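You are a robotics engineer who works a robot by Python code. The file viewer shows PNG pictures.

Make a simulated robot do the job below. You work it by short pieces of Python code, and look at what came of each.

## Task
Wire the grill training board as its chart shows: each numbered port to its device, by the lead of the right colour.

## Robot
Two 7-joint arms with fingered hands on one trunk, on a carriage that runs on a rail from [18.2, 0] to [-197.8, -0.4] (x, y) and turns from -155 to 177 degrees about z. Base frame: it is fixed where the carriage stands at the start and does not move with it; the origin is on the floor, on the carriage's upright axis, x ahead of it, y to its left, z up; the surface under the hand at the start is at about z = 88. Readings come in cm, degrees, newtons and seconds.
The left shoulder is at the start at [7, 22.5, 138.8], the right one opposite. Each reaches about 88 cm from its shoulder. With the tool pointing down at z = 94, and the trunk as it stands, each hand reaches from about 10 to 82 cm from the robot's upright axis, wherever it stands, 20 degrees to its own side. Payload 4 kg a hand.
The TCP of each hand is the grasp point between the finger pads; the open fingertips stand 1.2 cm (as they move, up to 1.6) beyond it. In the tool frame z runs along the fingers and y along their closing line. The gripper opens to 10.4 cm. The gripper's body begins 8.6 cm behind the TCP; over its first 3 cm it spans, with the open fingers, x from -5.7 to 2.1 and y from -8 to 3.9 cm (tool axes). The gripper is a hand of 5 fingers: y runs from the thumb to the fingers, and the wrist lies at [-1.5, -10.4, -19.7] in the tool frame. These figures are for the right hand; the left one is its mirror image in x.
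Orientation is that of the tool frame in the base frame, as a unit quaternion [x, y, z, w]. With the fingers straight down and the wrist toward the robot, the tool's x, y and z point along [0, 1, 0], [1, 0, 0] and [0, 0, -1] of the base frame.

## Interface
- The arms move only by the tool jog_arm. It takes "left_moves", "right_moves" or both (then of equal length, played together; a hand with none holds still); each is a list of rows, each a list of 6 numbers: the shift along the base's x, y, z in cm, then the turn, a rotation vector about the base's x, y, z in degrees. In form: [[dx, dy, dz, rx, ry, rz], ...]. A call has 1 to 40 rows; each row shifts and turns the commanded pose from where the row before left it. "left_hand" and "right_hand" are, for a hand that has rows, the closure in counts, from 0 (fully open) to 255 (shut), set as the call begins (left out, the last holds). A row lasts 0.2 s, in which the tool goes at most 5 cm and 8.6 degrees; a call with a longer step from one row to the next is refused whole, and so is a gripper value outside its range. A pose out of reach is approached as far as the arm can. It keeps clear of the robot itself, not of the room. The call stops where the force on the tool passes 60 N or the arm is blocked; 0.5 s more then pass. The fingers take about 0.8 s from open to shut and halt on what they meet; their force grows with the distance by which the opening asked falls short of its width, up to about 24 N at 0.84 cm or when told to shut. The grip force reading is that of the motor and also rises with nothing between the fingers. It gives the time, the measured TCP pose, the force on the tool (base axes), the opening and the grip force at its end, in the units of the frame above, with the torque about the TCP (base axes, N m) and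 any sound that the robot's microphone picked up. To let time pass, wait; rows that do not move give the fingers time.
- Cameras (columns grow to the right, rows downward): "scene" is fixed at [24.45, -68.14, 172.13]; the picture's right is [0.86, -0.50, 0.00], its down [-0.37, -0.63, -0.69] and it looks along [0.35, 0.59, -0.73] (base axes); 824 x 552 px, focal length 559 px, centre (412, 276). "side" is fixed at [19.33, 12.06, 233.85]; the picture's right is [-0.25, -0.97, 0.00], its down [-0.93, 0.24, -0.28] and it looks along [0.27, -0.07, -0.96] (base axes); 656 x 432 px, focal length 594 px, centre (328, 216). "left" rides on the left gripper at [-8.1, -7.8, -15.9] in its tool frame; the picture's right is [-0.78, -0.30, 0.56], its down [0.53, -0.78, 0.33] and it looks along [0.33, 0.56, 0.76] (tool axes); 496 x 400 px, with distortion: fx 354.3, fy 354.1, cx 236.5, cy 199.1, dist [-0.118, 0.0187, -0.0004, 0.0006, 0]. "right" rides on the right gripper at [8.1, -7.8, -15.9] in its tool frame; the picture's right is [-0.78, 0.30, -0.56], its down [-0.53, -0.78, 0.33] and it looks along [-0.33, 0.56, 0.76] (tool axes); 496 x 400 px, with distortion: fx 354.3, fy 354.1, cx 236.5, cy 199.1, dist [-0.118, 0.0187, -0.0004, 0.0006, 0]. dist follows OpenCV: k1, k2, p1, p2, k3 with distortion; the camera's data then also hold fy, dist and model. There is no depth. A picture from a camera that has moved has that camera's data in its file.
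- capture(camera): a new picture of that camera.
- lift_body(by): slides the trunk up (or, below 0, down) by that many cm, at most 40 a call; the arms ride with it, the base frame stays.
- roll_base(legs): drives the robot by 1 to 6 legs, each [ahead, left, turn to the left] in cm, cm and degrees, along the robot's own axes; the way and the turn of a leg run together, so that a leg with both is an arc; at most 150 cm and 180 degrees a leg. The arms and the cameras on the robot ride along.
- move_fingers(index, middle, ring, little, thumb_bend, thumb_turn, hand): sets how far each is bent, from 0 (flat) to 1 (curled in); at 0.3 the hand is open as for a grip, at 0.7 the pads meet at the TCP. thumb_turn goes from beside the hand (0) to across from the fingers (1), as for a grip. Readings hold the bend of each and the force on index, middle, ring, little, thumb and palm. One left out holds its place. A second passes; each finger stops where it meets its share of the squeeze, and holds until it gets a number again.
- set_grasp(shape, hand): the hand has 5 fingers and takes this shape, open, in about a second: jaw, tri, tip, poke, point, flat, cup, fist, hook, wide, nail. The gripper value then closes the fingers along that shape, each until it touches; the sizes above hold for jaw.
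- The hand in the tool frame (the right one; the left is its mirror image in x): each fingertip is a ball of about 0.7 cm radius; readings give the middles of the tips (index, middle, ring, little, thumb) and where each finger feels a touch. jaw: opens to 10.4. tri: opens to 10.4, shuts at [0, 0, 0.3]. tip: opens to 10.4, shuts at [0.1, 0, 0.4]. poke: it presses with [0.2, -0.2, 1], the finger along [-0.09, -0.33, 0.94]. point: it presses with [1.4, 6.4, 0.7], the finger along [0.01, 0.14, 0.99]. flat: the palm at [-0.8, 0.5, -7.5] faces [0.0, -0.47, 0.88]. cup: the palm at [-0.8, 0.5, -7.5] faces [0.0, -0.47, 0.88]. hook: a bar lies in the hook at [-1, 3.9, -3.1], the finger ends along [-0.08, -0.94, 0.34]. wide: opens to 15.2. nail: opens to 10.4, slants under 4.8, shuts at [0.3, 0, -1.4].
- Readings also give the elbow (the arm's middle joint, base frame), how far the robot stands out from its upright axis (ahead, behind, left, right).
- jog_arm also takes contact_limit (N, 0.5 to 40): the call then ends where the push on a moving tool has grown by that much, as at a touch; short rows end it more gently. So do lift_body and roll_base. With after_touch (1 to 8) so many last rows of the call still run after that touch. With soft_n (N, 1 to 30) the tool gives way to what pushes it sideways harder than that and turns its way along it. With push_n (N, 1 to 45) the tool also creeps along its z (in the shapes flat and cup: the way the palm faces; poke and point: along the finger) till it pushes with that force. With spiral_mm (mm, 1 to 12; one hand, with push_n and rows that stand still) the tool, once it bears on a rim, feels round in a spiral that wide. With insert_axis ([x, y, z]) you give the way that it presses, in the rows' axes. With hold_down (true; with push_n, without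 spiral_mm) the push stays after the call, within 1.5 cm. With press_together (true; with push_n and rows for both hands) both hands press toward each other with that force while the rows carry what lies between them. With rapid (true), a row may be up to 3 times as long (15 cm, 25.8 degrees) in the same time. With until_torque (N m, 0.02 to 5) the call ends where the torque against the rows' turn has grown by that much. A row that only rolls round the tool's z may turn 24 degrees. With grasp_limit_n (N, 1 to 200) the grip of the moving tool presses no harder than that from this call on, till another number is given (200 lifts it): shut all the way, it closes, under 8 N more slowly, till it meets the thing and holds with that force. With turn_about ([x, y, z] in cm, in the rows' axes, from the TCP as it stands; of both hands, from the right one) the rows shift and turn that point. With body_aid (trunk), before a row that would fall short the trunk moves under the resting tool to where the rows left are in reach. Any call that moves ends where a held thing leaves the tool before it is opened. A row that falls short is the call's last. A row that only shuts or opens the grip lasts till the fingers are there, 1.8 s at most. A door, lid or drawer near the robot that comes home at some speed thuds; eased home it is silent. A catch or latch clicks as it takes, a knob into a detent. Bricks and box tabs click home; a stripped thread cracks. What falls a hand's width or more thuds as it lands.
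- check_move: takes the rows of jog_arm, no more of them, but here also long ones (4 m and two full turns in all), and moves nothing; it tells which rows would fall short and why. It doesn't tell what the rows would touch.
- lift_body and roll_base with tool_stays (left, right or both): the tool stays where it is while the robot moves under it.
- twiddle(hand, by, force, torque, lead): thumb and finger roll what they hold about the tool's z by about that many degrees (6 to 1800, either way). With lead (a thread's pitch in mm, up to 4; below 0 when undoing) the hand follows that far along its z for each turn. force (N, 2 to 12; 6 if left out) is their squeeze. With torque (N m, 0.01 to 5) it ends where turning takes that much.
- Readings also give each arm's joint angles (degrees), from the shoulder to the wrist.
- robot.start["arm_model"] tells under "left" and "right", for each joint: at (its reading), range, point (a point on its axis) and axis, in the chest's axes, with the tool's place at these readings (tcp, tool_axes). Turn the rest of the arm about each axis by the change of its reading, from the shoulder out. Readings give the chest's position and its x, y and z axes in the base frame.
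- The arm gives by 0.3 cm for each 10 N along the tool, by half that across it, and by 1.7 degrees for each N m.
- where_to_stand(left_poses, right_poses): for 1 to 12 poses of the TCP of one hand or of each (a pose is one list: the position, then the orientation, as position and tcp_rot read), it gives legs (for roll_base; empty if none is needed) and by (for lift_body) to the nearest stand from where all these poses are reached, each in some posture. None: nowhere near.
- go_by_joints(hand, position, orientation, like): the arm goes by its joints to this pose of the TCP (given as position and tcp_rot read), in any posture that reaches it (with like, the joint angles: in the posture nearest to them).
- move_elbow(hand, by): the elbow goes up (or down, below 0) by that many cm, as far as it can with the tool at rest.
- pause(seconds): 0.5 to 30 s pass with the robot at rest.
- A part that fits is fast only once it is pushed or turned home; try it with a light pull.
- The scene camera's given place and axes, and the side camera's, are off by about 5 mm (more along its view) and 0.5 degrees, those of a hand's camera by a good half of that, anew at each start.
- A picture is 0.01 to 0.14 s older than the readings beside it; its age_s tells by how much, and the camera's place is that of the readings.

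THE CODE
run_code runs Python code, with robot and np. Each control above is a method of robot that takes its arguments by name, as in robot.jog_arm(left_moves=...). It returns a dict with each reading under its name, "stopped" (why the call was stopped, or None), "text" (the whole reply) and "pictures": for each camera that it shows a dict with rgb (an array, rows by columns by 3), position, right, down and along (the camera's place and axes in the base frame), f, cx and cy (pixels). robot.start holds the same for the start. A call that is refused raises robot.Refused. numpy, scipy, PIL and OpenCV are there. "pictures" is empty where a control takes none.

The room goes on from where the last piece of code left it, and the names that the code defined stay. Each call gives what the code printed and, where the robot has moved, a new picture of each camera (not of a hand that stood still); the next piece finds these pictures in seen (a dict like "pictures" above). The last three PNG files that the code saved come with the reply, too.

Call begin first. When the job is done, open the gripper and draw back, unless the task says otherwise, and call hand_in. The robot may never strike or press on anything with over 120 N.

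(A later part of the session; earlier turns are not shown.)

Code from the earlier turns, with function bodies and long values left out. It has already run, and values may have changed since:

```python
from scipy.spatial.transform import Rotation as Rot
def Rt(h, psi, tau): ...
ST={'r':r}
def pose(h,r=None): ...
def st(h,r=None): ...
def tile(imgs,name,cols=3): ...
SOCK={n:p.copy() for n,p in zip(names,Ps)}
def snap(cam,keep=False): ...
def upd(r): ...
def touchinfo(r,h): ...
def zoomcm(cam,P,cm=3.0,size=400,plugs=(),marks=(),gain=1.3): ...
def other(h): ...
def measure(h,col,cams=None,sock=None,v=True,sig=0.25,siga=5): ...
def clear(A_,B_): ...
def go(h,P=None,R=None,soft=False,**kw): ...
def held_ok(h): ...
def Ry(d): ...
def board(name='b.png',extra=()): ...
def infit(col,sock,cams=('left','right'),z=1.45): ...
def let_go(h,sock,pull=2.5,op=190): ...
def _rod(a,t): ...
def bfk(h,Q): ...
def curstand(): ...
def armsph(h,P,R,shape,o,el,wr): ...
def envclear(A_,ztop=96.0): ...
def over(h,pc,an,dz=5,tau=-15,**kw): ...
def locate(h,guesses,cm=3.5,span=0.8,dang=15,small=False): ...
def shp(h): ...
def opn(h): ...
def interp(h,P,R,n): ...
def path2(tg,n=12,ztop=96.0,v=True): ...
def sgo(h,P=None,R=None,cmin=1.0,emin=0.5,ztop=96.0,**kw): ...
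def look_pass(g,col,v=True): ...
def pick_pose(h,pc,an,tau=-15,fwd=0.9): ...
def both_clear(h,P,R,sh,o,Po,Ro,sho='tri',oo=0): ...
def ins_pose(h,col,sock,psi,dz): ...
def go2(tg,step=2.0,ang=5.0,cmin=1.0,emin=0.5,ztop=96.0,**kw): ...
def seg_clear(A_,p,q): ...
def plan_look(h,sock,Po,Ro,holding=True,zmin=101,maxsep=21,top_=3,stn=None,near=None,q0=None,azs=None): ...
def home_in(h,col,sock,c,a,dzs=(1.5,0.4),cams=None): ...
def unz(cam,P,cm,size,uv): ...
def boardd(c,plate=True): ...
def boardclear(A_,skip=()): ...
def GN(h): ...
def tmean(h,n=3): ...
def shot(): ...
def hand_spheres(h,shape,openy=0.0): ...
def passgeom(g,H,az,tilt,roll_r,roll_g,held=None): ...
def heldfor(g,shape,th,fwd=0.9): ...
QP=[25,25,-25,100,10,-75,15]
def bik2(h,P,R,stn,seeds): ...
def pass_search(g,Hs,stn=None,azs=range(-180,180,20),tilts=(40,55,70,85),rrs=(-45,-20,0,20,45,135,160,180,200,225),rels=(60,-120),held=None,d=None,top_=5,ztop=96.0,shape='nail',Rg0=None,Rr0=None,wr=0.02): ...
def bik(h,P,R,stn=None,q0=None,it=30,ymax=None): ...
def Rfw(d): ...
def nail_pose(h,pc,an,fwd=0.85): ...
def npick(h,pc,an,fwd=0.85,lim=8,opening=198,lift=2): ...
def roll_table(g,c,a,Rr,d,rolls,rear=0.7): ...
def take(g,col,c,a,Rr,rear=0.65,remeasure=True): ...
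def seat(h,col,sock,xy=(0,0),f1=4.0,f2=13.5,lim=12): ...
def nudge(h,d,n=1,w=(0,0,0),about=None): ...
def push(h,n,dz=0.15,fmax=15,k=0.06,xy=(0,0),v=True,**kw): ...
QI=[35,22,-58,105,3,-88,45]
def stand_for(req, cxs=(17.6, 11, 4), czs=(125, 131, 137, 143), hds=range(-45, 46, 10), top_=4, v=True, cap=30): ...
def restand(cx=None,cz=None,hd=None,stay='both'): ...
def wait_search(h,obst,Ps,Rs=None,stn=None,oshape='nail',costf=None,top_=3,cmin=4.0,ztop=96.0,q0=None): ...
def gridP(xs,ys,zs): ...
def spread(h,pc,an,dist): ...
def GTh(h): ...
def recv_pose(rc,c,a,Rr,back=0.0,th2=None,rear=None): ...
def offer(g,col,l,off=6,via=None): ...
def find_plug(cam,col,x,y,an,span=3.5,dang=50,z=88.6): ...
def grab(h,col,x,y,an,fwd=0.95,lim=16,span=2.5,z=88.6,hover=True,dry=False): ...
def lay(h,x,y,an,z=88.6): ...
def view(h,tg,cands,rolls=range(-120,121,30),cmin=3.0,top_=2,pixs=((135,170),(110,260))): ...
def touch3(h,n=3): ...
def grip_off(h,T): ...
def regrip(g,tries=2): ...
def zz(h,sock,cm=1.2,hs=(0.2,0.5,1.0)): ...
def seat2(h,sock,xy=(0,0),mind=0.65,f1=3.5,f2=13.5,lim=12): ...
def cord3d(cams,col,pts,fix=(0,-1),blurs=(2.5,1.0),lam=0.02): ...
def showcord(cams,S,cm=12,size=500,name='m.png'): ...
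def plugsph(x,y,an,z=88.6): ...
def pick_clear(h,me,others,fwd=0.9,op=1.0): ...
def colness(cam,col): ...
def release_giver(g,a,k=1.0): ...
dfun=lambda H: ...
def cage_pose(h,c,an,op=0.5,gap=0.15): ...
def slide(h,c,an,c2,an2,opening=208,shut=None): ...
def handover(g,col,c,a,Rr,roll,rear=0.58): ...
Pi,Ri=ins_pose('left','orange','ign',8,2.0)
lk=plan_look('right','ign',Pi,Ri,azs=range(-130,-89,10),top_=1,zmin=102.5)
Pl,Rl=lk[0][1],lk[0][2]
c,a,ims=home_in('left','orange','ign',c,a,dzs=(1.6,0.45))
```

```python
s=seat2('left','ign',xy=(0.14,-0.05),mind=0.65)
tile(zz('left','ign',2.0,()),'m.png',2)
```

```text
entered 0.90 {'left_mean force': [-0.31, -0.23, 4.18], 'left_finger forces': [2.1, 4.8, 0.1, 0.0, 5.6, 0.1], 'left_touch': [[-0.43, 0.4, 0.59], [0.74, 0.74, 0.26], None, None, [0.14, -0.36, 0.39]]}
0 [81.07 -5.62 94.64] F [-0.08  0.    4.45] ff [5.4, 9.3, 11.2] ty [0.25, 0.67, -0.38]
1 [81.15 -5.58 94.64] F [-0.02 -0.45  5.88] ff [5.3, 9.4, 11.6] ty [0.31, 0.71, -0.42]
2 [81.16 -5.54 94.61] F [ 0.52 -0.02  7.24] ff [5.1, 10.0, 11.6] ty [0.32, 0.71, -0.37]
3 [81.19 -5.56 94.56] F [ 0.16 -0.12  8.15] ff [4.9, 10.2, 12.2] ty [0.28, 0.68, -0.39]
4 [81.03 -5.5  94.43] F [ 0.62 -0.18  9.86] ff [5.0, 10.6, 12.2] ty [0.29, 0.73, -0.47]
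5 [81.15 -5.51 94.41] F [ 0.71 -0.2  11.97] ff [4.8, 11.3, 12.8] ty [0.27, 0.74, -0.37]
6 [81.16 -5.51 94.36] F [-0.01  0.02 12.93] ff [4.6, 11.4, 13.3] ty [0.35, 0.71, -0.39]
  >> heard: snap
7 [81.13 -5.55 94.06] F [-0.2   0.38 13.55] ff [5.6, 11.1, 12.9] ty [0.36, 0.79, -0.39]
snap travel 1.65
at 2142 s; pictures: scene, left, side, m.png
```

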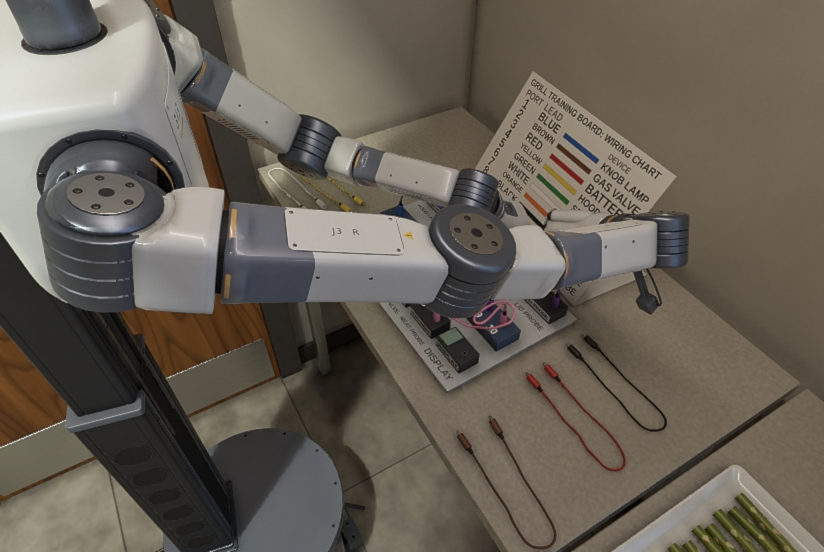

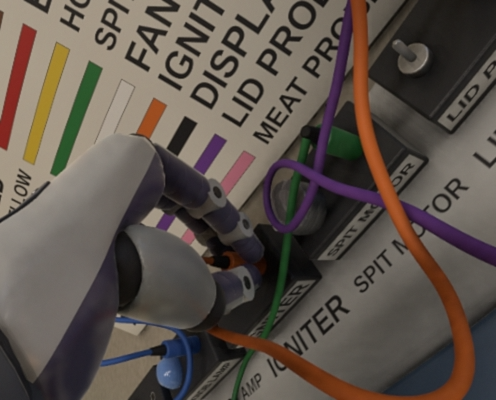

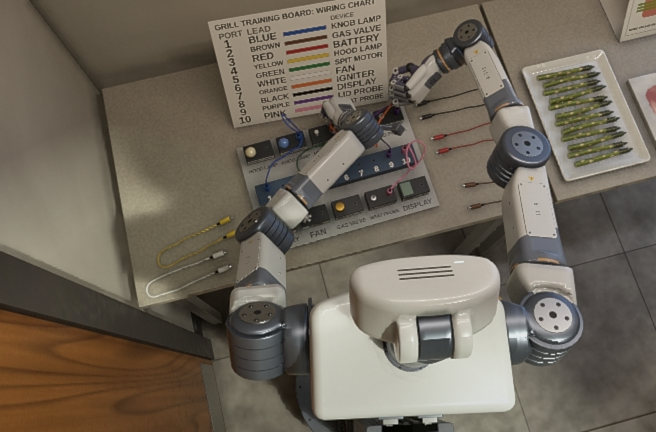

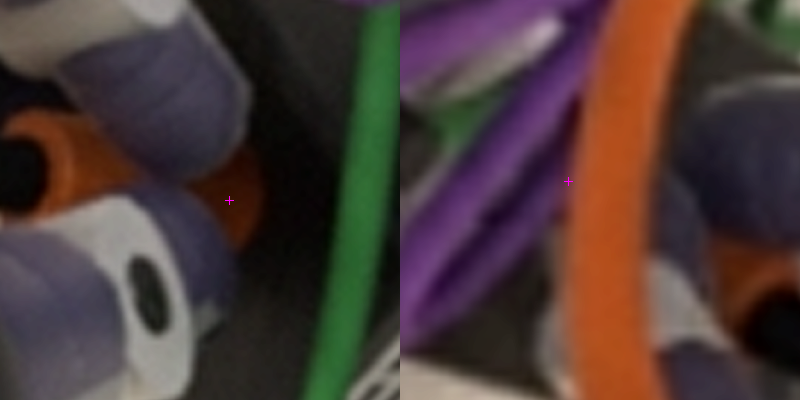

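```python
print(let_go('left','ign'));print(touchinfo(ST['r'],'left'))
tile([zoomcm(snap(n),SOCK['ign']+[-1,0,5],9,500) for n in('left','right')],'m.png')
```

```text
pull [-0.49, -0.98, -2.64] rose 0.11 gf 12.3
open 2.75 [0.1, 0.1, 0.0, 0.0, 0.0, 0.0]
[81.07 -5.5  98.14] None
True
{'left_finger forces': [0.0, 0.1, 0.0, 0.1, 0.0, 0.0]}
at 2151 s; pictures: scene, left, side, m.png
```

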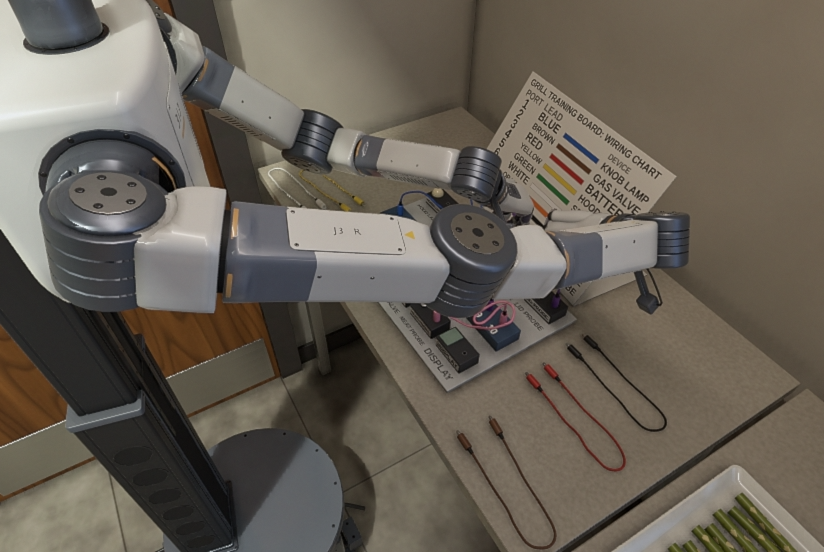

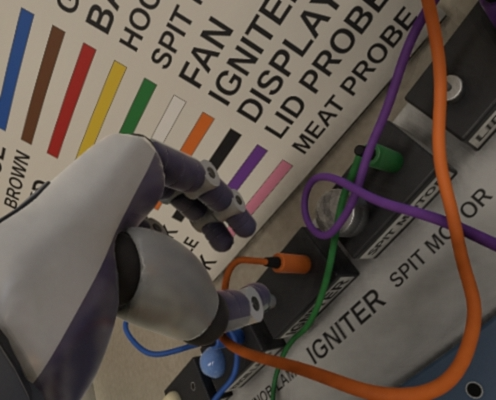

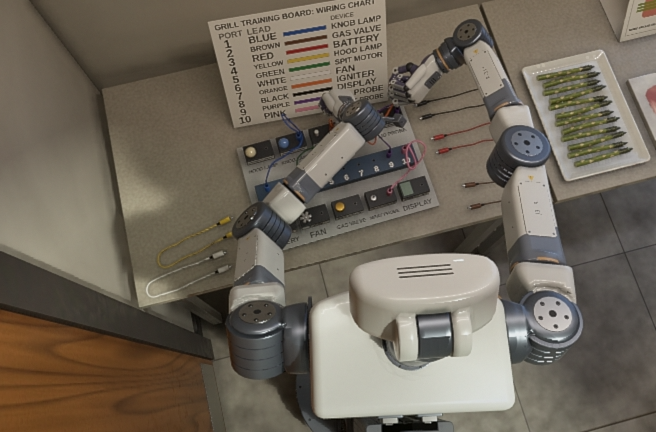

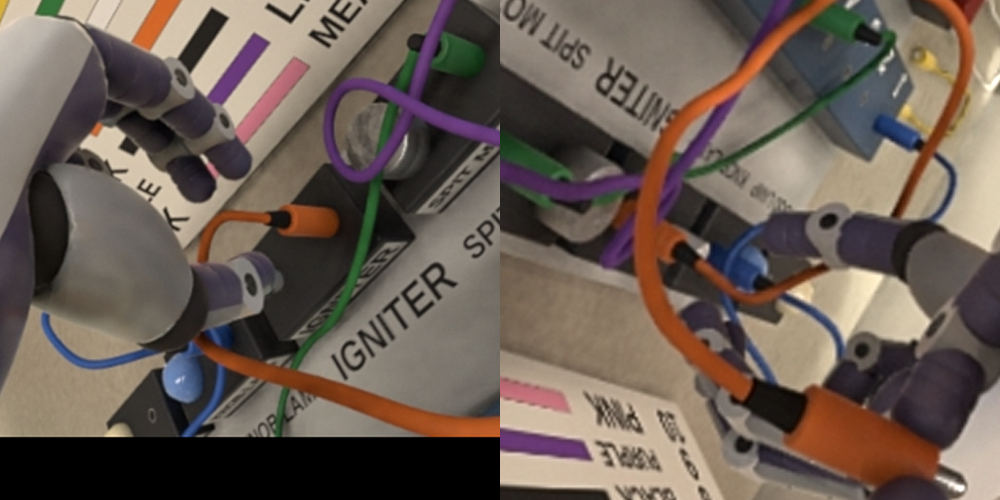

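```python
go('left',pose('left')[0]+[0,0,6],None,step=1.0,v=False,contact_limit=3)
sgo('left',[77,2,112],None,v=False,step=1.5)
sgo('left',[70,10,115],Rt('left',30,0),v=False)
dfun=lambda H: np.array([78,-4,98.])-H
out=pass_search('right',[(x,y,z) for x in(66,70) for y in(-16,-12,-8) for z in(106,108)],azs=range(-180,-59,20),tilts=(50,65),rrs=(-20,0,20,35),rels=(-127,),d=dfun,Rg0=Rt('right',15,0),Rr0=pose('left')[1],top_=6,ztop=99)
cl,info=path2({'right':([72,-16,110],Rt('right',20,0))})
```

```text
path: hands 4.3 (end 15.2) | left marg 6 ely 26 env [14.9  6.9 10.9 23. ]
path: hands 15.2 (end 25.7) | left marg 5 ely 39 env [21.3 14.1 18.1  6.5]
1.6 (array([ 70., -16., 106.]), -80, 50, 35, 162) marg 32 env 4.6 ley 25 cord 3 far 2.5 rot 43 35 [ 50.  31. -57.  80.  89. -63.  16.] [ 20.  15. -47. 112. -11. -57.  59.]
1.6 (array([ 70., -16., 108.]), -80, 50, 35, 162) marg 30 env 6.6 ley 25 cord -0 far 2.5 rot 43 35 [ 52.  32. -57.  82.  90. -65.  18.] [ 23.  16. -49. 114.  -9. -60.  61.]
1.6 (array([ 70., -12., 108.]), -80, 50, 35, 162) marg 25 env 6.6 ley 23 cord 3 far 2.5 rot 43 35 [ 53.  29. -59.  83.  87. -63.  23.] [  9.   8. -32. 119.  -4. -57.  38.]
1.6 (array([ 70., -16., 106.]), -80, 65, 35, 162) marg 30 env 5.3 ley 23 cord 5 far 2.5 rot 30 49 [ 57.  32. -65.  86.  76. -66.  27.] [  5.   7. -33. 110. -10. -34.  51.]
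1.6 (array([ 70., -16., 108.]), -80, 65, 35, 162) marg 31 env 7.3 ley 23 cord 1 far 2.5 rot 30 49 [ 59.  32. -65.  88.  77. -68.  29.] [  7.   8. -34. 112. -10. -38.  53.]
1.6 (array([ 70., -12., 108.]), -80, 65, 35, 162) marg 27 env 7.3 ley 23 cord 3 far 2.5 rot 30 49 [ 60.  28. -67.  88.  74. -67.  34.] [  1.   7. -25. 117.   2. -37.  38.]
path: hands 14.5 (end 14.5) | right marg -7 ely -33 env [18.4 10.4 12.2 64.8]
at 2159 s; pictures: scene, left, side
```

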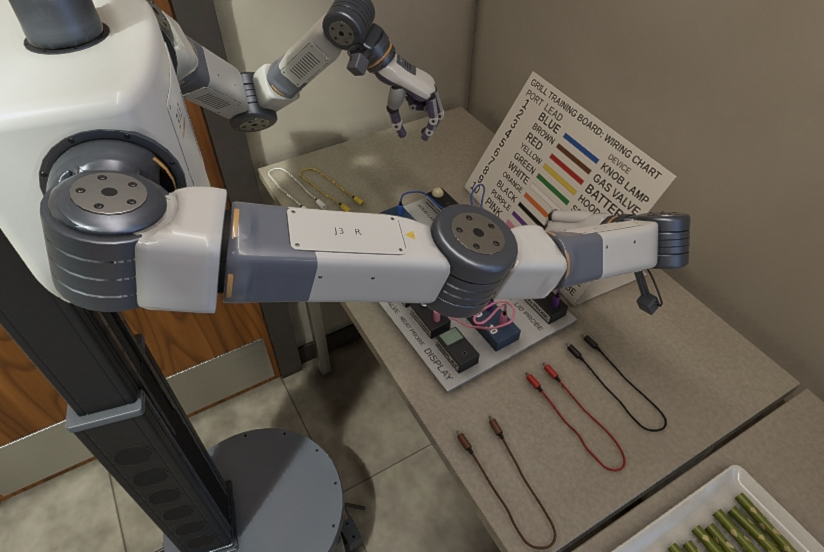

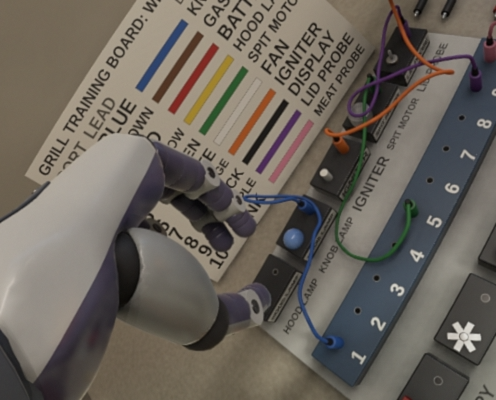

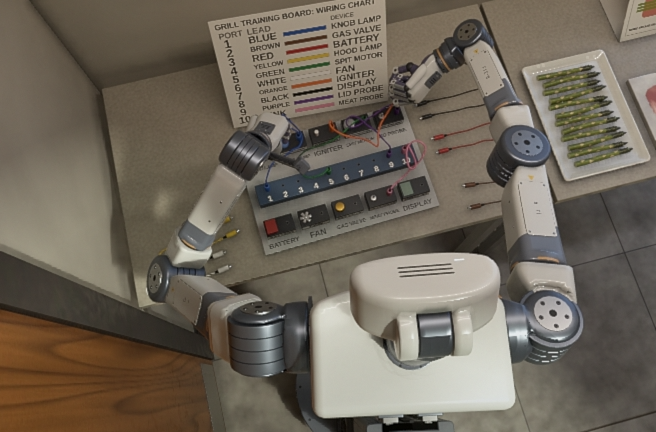

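```python
def wfk(h,Q):
    cx,cz,hd=curstand();Rc=Rot.from_euler('z',hd,degrees=True).as_matrix();p,r,pts,axs=bfk(h,np.atleast_2d(np.array(Q,float)))
    return p@Rc.T+[cx,0,cz],Rc@r
def jpath(h,P,R,seed,n=24,lift=0.0):
    q0=np.array(ST['r'][h+'_joint angles']);o=bik(h,P,R,None,seed,it=45);q1=o['q'][0];t=np.linspace(0,1,n+1)
    Pf,Rf=wfk(h,q0+(q1-q0)*t[:,None]);p0,R0=pose(h);Ps=p0+(np.array(P)-p0)*t[:,None]+np.array([0,0,lift])*np.sin(np.pi*t)[:,None]
    Rf[0]=R0;Rf[-1]=R;rows=[[*map(float,Ps[i+1]-Ps[i]),*map(float,Rot.from_matrix(Rf[i+1]@Rf[i].T).as_rotvec(degrees=True))] for i in range(n)]
    o2=other(h);ob=bik(o2,*pose(o2),it=6);B_=armsph(o2,*pose(o2),shp(o2),opn(o2),ob['el'][0],ob['wr'][0]);q=q0;cl=[];en=[];mg=[]
    for i in range(n+1):
        k=bik(h,Ps[i],Rf[i],None,q0+(q1-q0)*t[i],it=9);A_=armsph(h,Ps[i],Rf[i],shp(h),opn(h),k['el'][0],k['wr'][0]);cl.append(clear(A_,B_));en.append(envclear(A_,98));mg.append(k['marg'][0] if k['err'][0]<0.3 else -1)
    c=robot.check_move(**{h+'_moves':rows});bad=[x for x in c if 'fall short' in x and c[x]]
    print('q1',q1.round(),'hands %.1f'%min(cl),'env',np.min(en,0).round(1),'marg %.0f'%min(mg),'max turn %.1f'%max(np.linalg.norm(r_[3:]) for r_ in rows),c['text'][:200] if bad else 'reach ok')
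    return rows,(not bad and min(cl)>1.5 and np.min(en)>1)
l=(np.array([70,-14,107.]),-90,55,30,157)
a,Pg,Rg,Pr,Rr=passgeom('right',*l);print(Pg,Pr,bik('left',Pr,Rr,None,QP,it=40)['marg'])
rows,ok=jpath('right',Pg+[2,-2,2],Rg,[50,31,-57,80,89,-63,16],n=30);print(ok)
```

```text
[ 70.08 -14.13 105.27] [ 69.9  -13.27 107.47] [30.21]
q1 [ 57.  31. -60.  81.  84. -66.  30.] hands 19.3 env [10.   0.1 12.2 66.9] marg 16 max turn 7.3 reach ok
False
at 2160 s; pictures: scene, side
```

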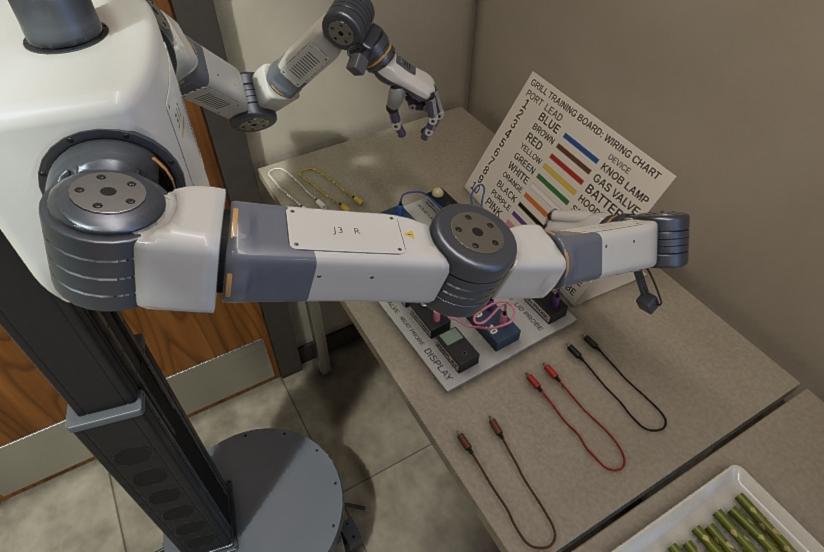

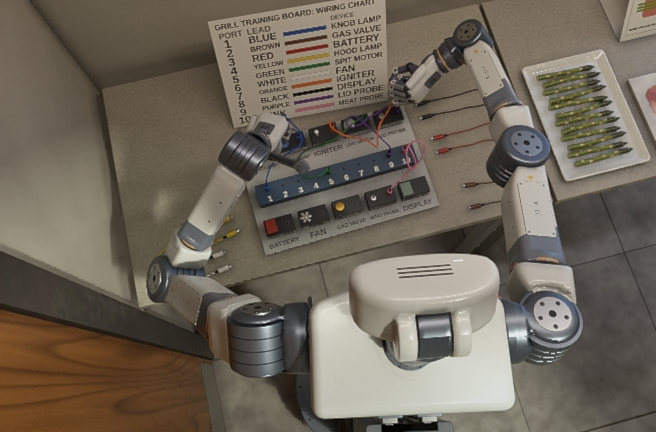

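```python
rows,ok=jpath('right',Pg+[2,-2,3],Rg,[50,31,-57,80,89,-63,16],n=36,lift=4.5);print(ok)
if ok:
    r=upd(robot.jog_arm(right_moves=rows));st('right');held_ok('right')
    board()
```

```text
q1 [ 58.  31. -60.  82.  84. -67.  31.] hands 17.8 env [13.8  4.2 12.2 67. ] marg 16 max turn 6.1 reach ok
True
right p [ 72.2  -16.19 108.21] z [-0.4   0.53 -0.75] y [ 0.92  0.22 -0.33] F [-0.3, 0.1, -0.3] w 0.36 gf 16.4 q [43.5, 17.6, -31.1, 81.6, 63.5, -86.6, 25.6] elb [40.87, -37.48, 115.28] stop: None
right gf 15.6 touch [[0.33, 0.26, -1.08], None, None, None, [0.23, -0.87, -1.33]]
at 2169 s; pictures: scene, right, side, b.png
```

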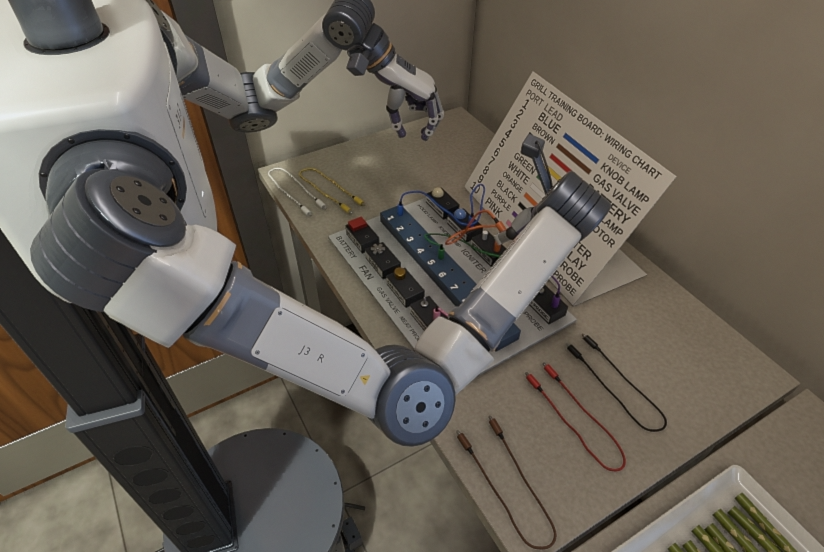

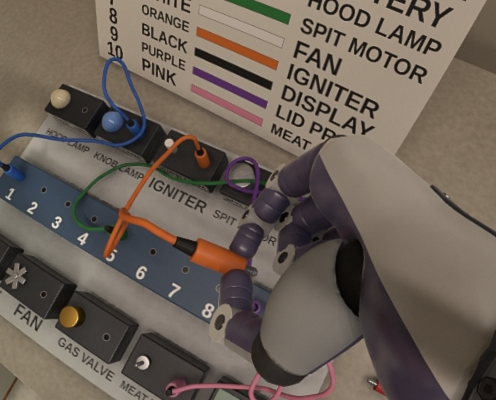

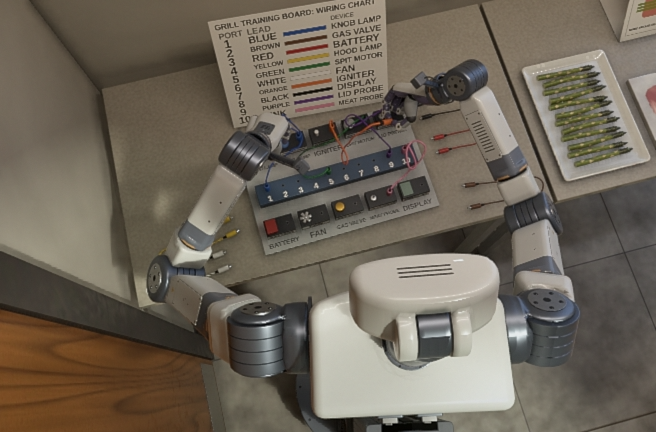

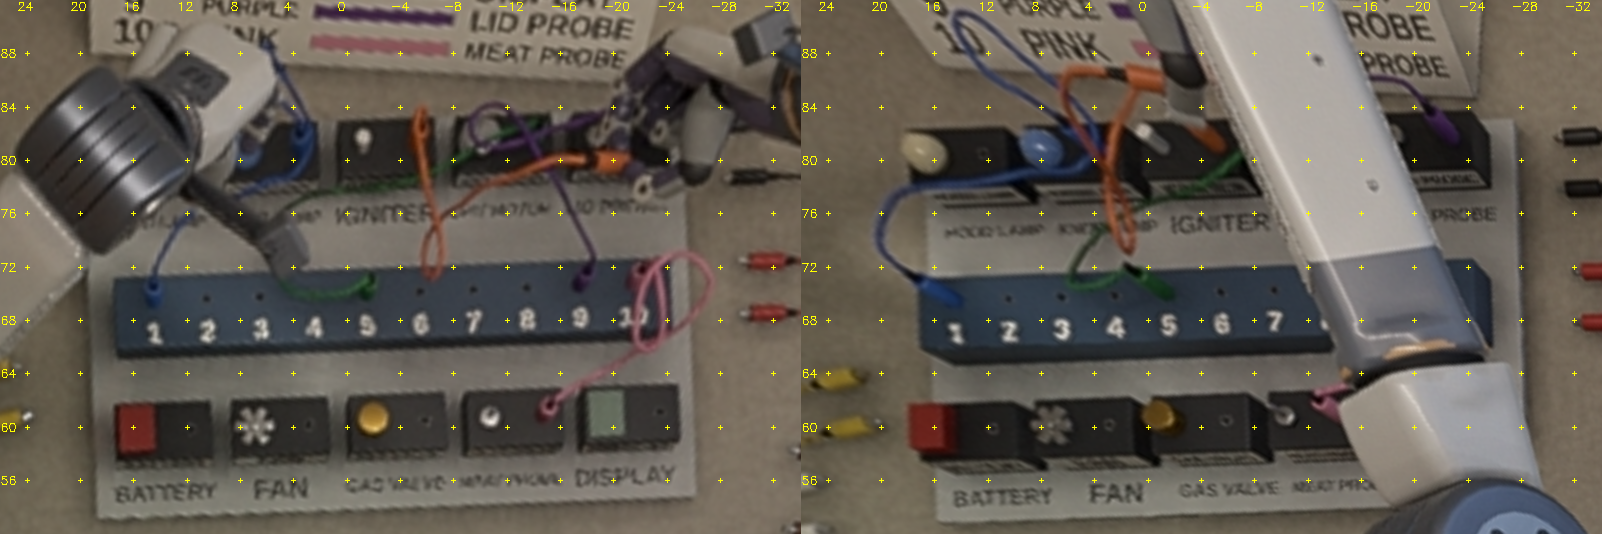

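```python
l=(np.array([70,-16,107.]),-90,55,30,157)
a,Pg,Rg,Pr,Rr=passgeom('right',*l)
sgo('left',Pr-11*Rr[:,2]+[0,2,0],Rr,left_hand=183,grasp_limit_n=6)
c,a,Rr=offer('right','orange',l)
```

```text
path: hands 9.2 (end 9.2) | left marg 12 ely 38 env [13.4 14.7 25.8  7.8]
left p [ 67.97  -6.94 116.43] z [ 0.19 -0.57 -0.8 ] y [ 0.87 -0.28  0.41] F [0.0, 0.2, -0.1] w 2.96 gf 0.0 q [13.2, 15.1, -22.3, 130.6, 19.2, -67.7, 34.9] elb [40.04, 26.78, 106.09] stop: None
path: hands 9.4 (end 10.0) | right marg 29 ely -38 env [16.7 10.7 19.5 71.5]
right p [ 70.09 -16.07 105.29] z [-0.39  0.53 -0.75] y [ 0.92  0.23 -0.32] F [-0.8, 0.5, 0.2] w 0.36 gf 16.3 q [38.1, 19.3, -31.1, 85.4, 62.7, -83.8, 25.0] elb [38.39, -37.8, 113.68] stop: None
right gf 16.1 touch [[0.29, 0.26, -1.13], None, None, None, [0.21, -0.84, -1.3]]
path: hands 4.2 (end 4.2) | left marg 13 ely 27 env [11.2 12.6 25.7 18.7]
left p [ 68.74 -11.93 112.01] z [ 0.19 -0.57 -0.8 ] y [ 0.86 -0.3   0.41] F [0.4, 0.3, 0.4] w 2.96 gf 0.1 q [13.4, 12.2, -30.0, 121.6, 11.6, -59.1, 36.8] elb [39.51, 24.87, 105.82] stop: None
meas tip [ 70.4  -17.63 105.92] axis [ 0.16 -0.86 -0.48]  [[17.1, 3.4, 2.4], [15.4, 0.9, 2.3]] nref [4, 0] tool [ 1.3  -0.54 -1.05] [-0.98  0.11 -0.16] gf 15.6
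c [ 70.04 -15.69 107.  ] cord [-0.01  0.91 -0.42] 2.03 angle to rear 55
-20 clr 0.31 cord -4 103 marg 24 | -10 clr 0.29 cord -12 104 marg 26 | 0 clr 0.19 cord -20 105 marg 28 | 10 clr 0.10 cord -29 106 marg 31 | 20 clr 0.00 cord -37 108 marg 35 |
at 2176 s; pictures: scene, right, left, side, m.png
```

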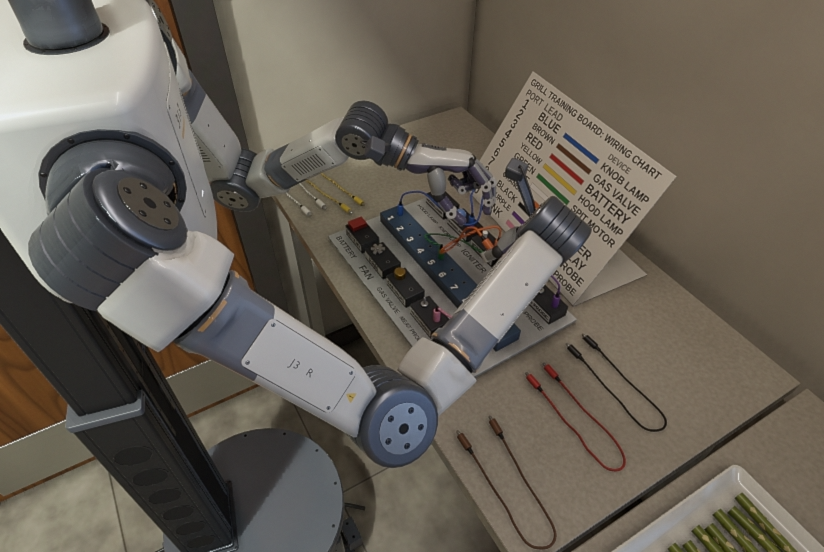

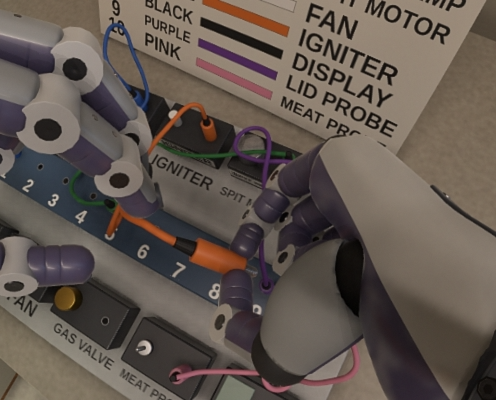

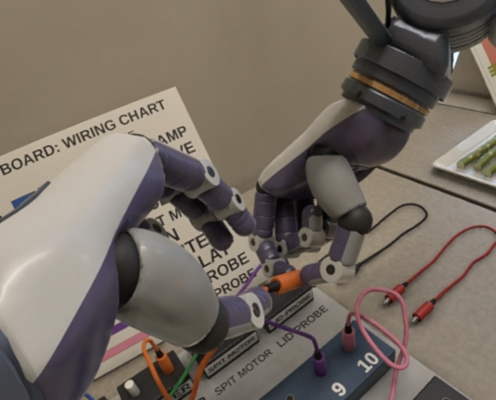

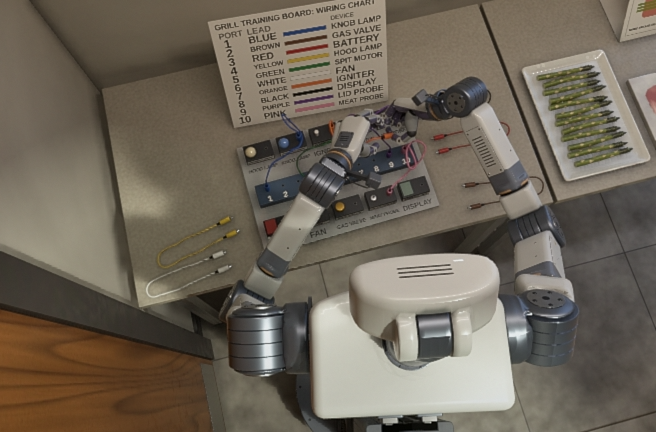

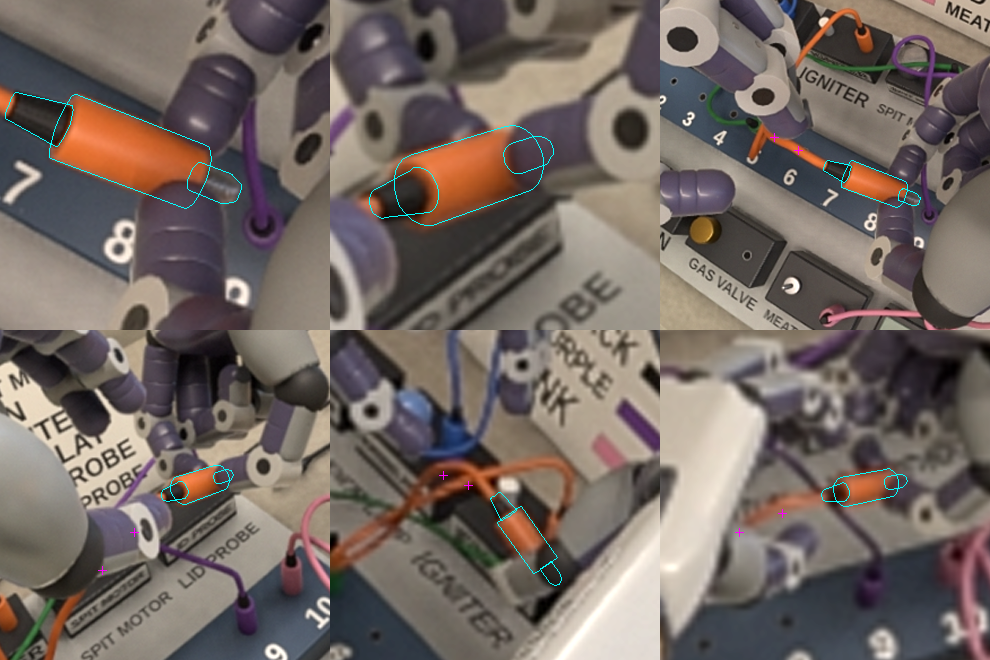

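```python
ok,c,a=handover('right','orange',c,a,Rr,-8,rear=0.55)
```

```text
path: hands 4.0 (end 4.4) | left marg 21 ely 25 env [13.1 15.5 25.5 20.8]
meas tip [ 70.4  -17.62 105.86] axis [ 0.16 -0.85 -0.5 ]  [[18.0, 3.7, 2.4], [14.9, 2.9, 2.9]] nref [3, 0] tool [ 1.27 -0.55 -1.05] [-0.98  0.12 -0.14] gf 15.8
moved [-0.01 -0.01 -0.02]
clr 0.20
closed [2.3, 5.0, 0.0, 0.0, 4.3, 0.1] [[-0.38, 0.14, 0.61], [0.59, 0.49, 0.36], None, None, [0.2, -0.65, 0.3]] giver [19.2, 0.0, 0.1, 0.0, 17.0, 0.0] [[0.22, 0.22, -1.2], None, None, None, [0.21, -1.03, -1.28]]
False False
at 2186 s; pictures: scene, left, side, m.png
```

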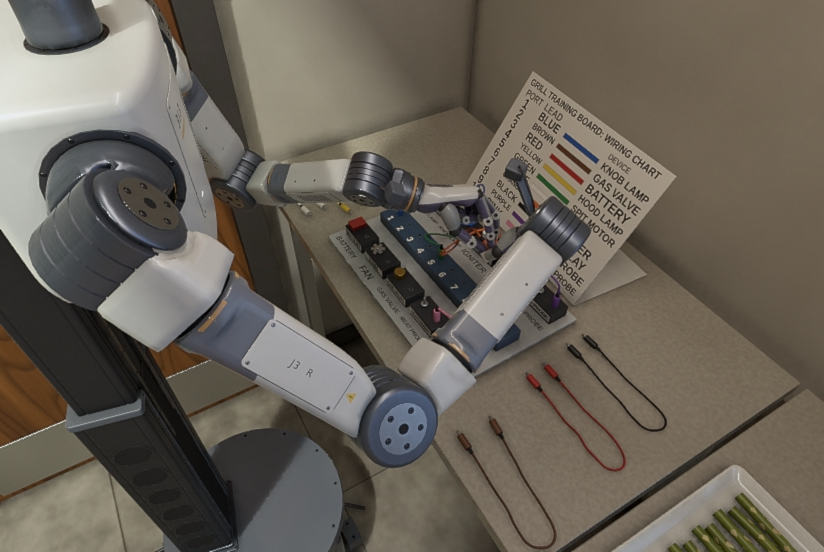

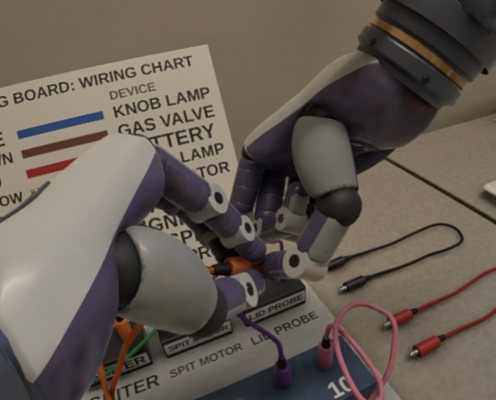

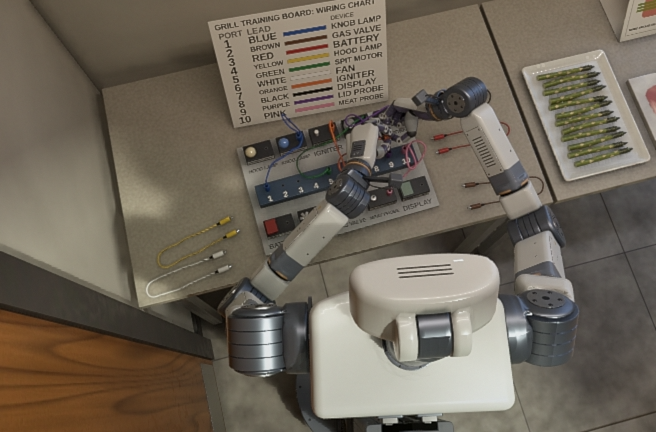

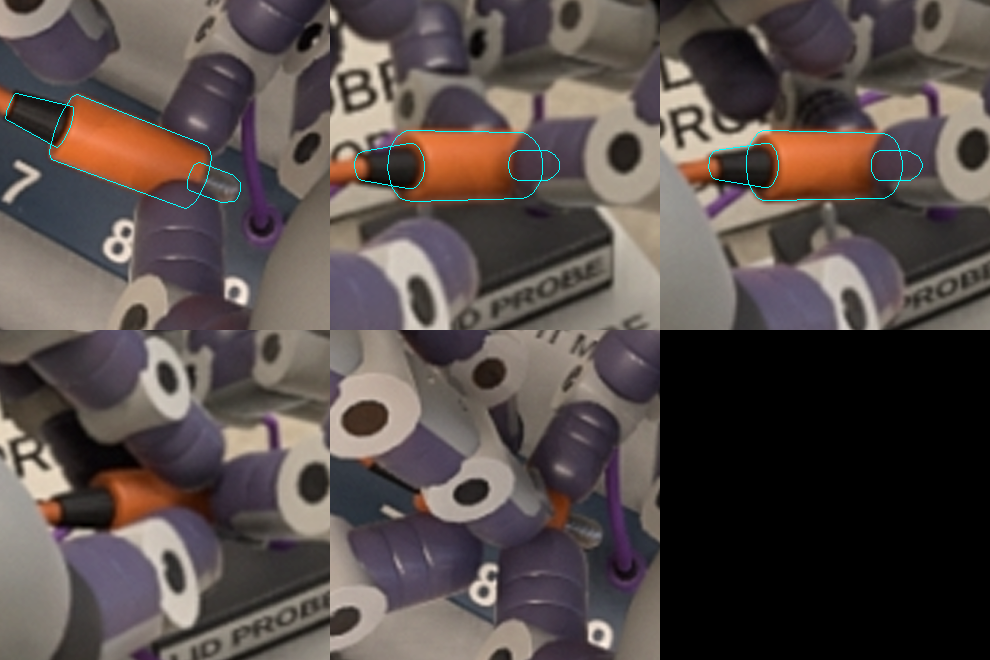

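```python
ok=regrip('right',3);print(ok,touchinfo(ST['r'],'right'))
if ok:
    release_giver('right',a);c,a,tip,ims=measure('left','orange',['left','right']);tile(ims,'m.png')
```

```text
touch [[-0.39, 0.21, 0.61], [0.63, 0.52, 0.42], [0.18, -0.73, 0.28]] centre [ 0.41 -0.07] mid-index 0.31
touch [[-0.5, 0.5, 0.63], [0.59, 0.58, 0.33], [0.0, -0.66, 0.32]] centre [0.23 0.05] mid-index 0.07
True {'right_mean force': [-0.5, 0.69, -1.64], 'right_finger forces': [18.4, 0.0, 0.0, 0.0, 15.2, 0.0], 'right_touch': [[0.17, 0.21, -0.98], None, None, None, [0.14, -0.92, -1.33]]}
[('p10_p', 8.7), ('p10_p', 10.34), ('lid_p', 12.7)] [15.9, 17.1, 17.7]
released 4.2 [2.7, 2.4, 0.0, 0.0, 4.4, 0.0] [[-0.57, 0.34, 0.59], [0.6, 0.46, 0.27], None, None, [0.07, -0.6, 0.2]]
held 4.4 [2.9, 2.2, 0.0, 0.0, 4.4, 0.0] [[-0.48, 0.39, 0.59], [0.64, 0.39, 0.26], None, None, [0.03, -0.56, 0.3]]
meas tip [ 70.3  -17.45 105.47] axis [ 0.17 -0.81 -0.56]  [[9.7, 6.5, 1.0], [14.5, 7.8, 0.1]] nref [0, 4] tool [-0.37 -0.06  0.88] [-0.31 -0.02  0.95] gf 4.2
at 2198 s; pictures: scene, right, side, m.png
```

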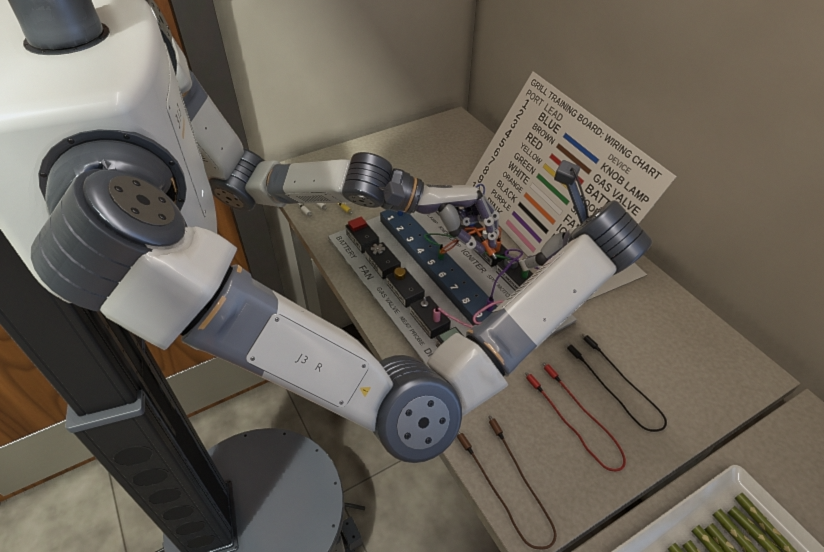

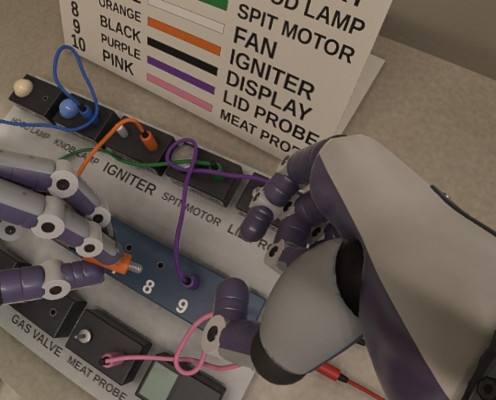

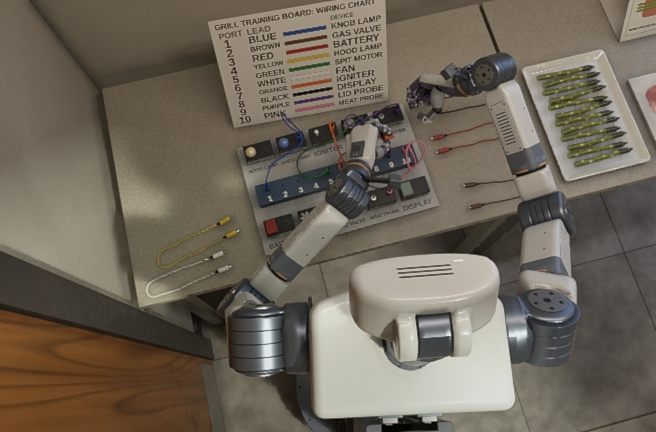

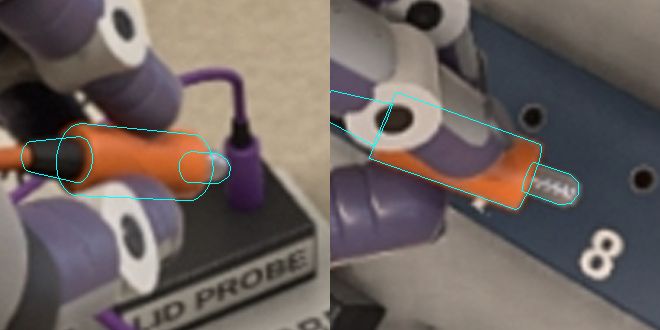

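```python
Pi,Ri=ins_pose('left','orange','p7',75,2.0);print(bik('left',Pi,Ri,None,QI,it=40)['marg'])
lk=plan_look('right','p7',Pi,Ri,holding=False,azs=(-150,-140,-130,-120),top_=8,zmin=103)
for x in lk[:8]: print('rot %.0f'%np.degrees(Rot.from_matrix(x[2]@pose('right')[1].T).magnitude()),end=' ')
sgo('right',[68,-32,111],None,v=False)
sgo('left',Pi+[0,0,6],Ri,step=1.2,ang=4,v=False);held_ok('left')
board()
```

```text
[43.36]
4.8 [ 69.3 -20.6 104. ] (32, -120, 28, -30) sin 0.88 occ 2.0 env 6.0 clr 4.2 [ 24.  22. -15.  78. 105. -76. -96.]
4.9 [ 66.  -20.6 103.1] (32, -130, 20, -30) sin 0.87 occ 2.6 env 5.1 clr 5.0 [  10.   22.  -10.   88.  108.  -69. -108.]
5.0 [ 68.5 -25.8 103.1] (36, -120, 28, 0) sin 0.88 occ 2.0 env 5.2 clr 9.7 [ 19.  23.  -6.  76. 106. -74. -73.]
5.0 [ 66.1 -19.7 104. ] (32, -120, 20, -60) sin 0.92 occ 2.4 env 6.4 clr 4.2 [  20.   24.  -16.   84.  107.  -81. -126.]
5.0 [ 68.9 -20.9 103.5] (32, -130, 36, 0) sin 0.77 occ 1.7 env 5.6 clr 4.7 [ 15.  26. -15.  92.  94. -57. -62.]
5.1 [ 69.7 -21.1 103.2] (32, -120, 28, -60) sin 0.88 occ 2.0 env 5.9 clr 4.2 [  25.   31.  -27.   91.   92.  -66. -109.]
5.1 [ 67.  -19.5 104.5] (32, -130, 28, -30) sin 0.82 occ 2.2 env 6.7 clr 3.6 [ 15.  26. -16.  93. 101. -64. -95.]
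5.1 [ 69.3 -24.5 105.1] (36, -120, 36, 0) sin 0.83 occ 1.5 env 7.2 clr 8.3 [ 21.  25. -12.  83.  99. -70. -61.]
rot 97 rot 104 rot 72 rot 127 rot 69 rot 120 rot 99 rot 66 path: hands 6.6 (end 15.2) | right marg 29 ely -40 env [19.3 11.3 17.8 77.7]
path: hands 15.2 (end 17.7) | left marg 31 ely 32 env [12.   5.9 20.8 14.4]
left gf 4.0 touch [[-0.45, 0.45, 0.61], [0.48, 0.39, 0.28], None, None, [0.01, -0.62, 0.31]]
at 2206 s; pictures: scene, right, left, side, b.png
```

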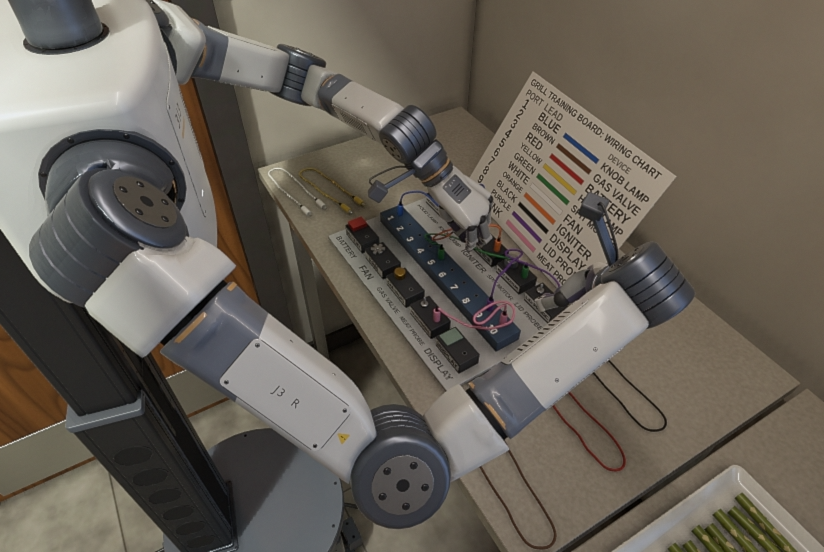

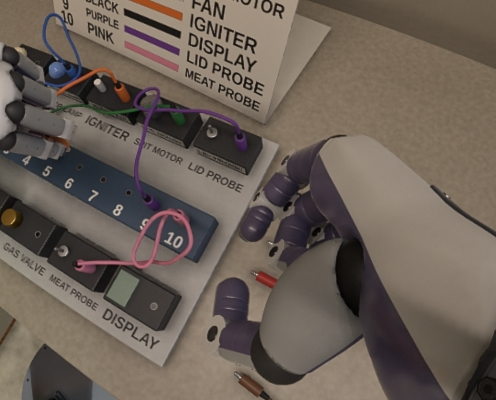

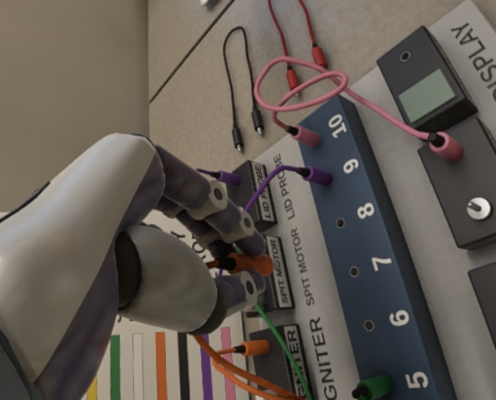

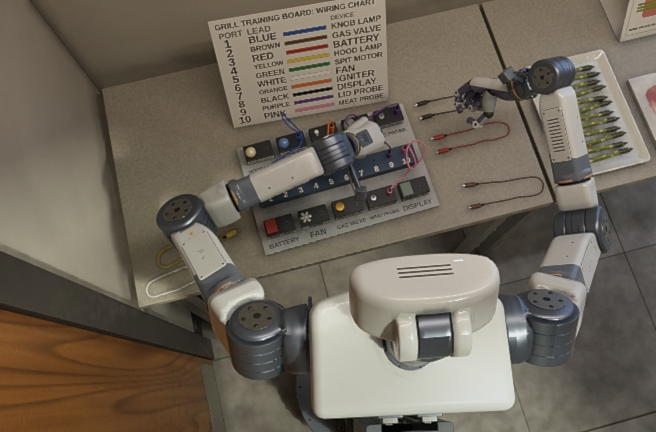

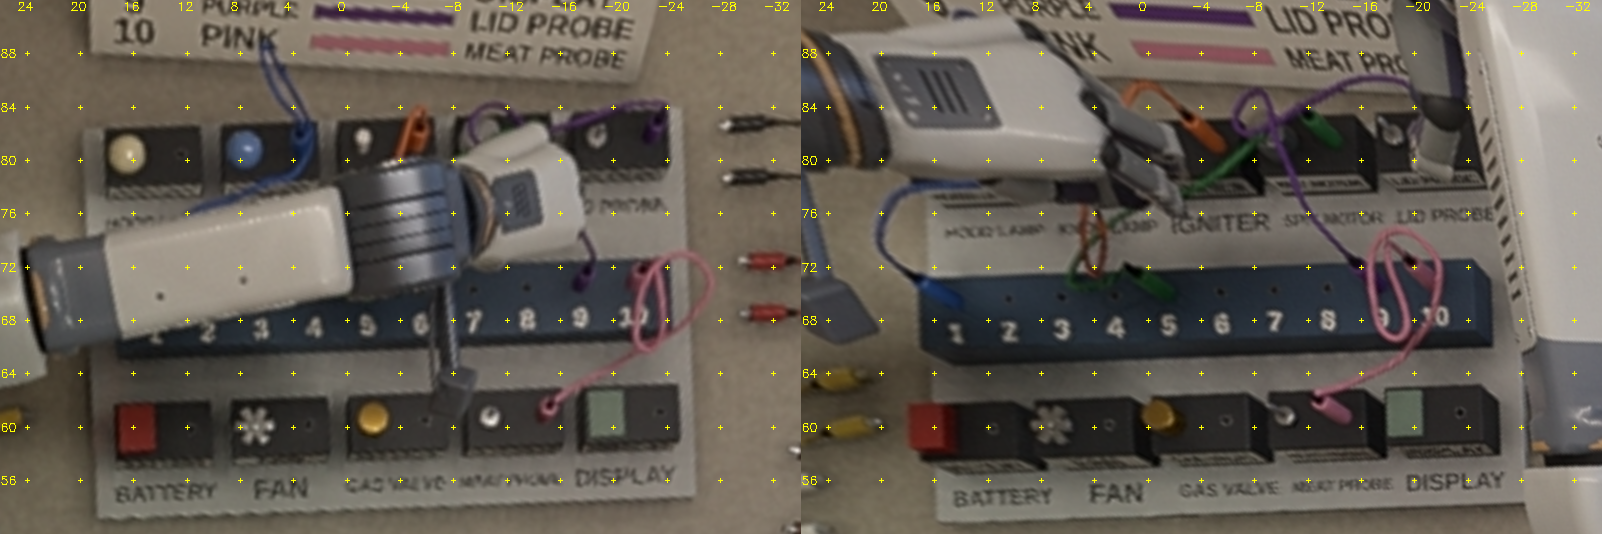

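```python
sgo('right',lk[2][1]+[0,0,0.7],lk[2][2],v=False,ztop=98)
go('left',Pi+[0,0,0.7],Ri,step=1.0,v=False)
c,a,tip,ims=measure('left','orange',['left','right'],'p7')
c,a,ims=home_in('left','orange','p7',c,a,dzs=(1.4,0.45));tile(ims+zz('left','p7',2.0,(0.5,1,2,3)),'m.png',2);print(touchinfo(ST['r'],'left'))
```

```text
path: hands 10.7 (end 10.7) | right marg 23 ely -39 env [13.4  5.  23.6 80.5]
meas tip [70.37 -9.67 94.89] axis [ 0.01 -0.02 -1.  ] ('off', array([ 0.06, -0.24,  2.89])) [[9.6, 8.8, 2.0], [4.5, 8.2, -0.4]] nref [5, 3] tool [-0.3   0.12  0.79] [-0.31 -0.    0.95] gf 5.7
meas tip [70.73 -9.32 93.33] axis [ 0.12  0.01 -0.99] ('off', array([0.43, 0.12, 1.33])) [[10.5, 3.5, 2.5], [1.5, 3.9, -0.4]] nref [4, 3] tool [-0.18  0.03  1.02] [-0.19  0.02  0.98] gf 4.0
meas tip [70.31 -9.44 92.64] axis [ 0.03  0.   -1.  ] ('off', array([ 0.01, -0.  ,  0.64])) [[11.1, 1.9, 2.8], [3.3, 2.5, 0.6]] nref [5, 1] tool [-0.11  0.04  0.84] [-0.16  0.02  0.99] gf 4.0
{'left_mean force': [0.74, -0.03, 0.52], 'left_finger forces': [2.4, 2.6, 0.1, 0.0, 4.6, 0.0], 'left_touch': [[-0.54, 0.39, 0.6], [0.49, 0.49, 0.25], None, None, [0.05, -0.57, 0.25]]}
at 2215 s; pictures: scene, right, left, side, m.png
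```

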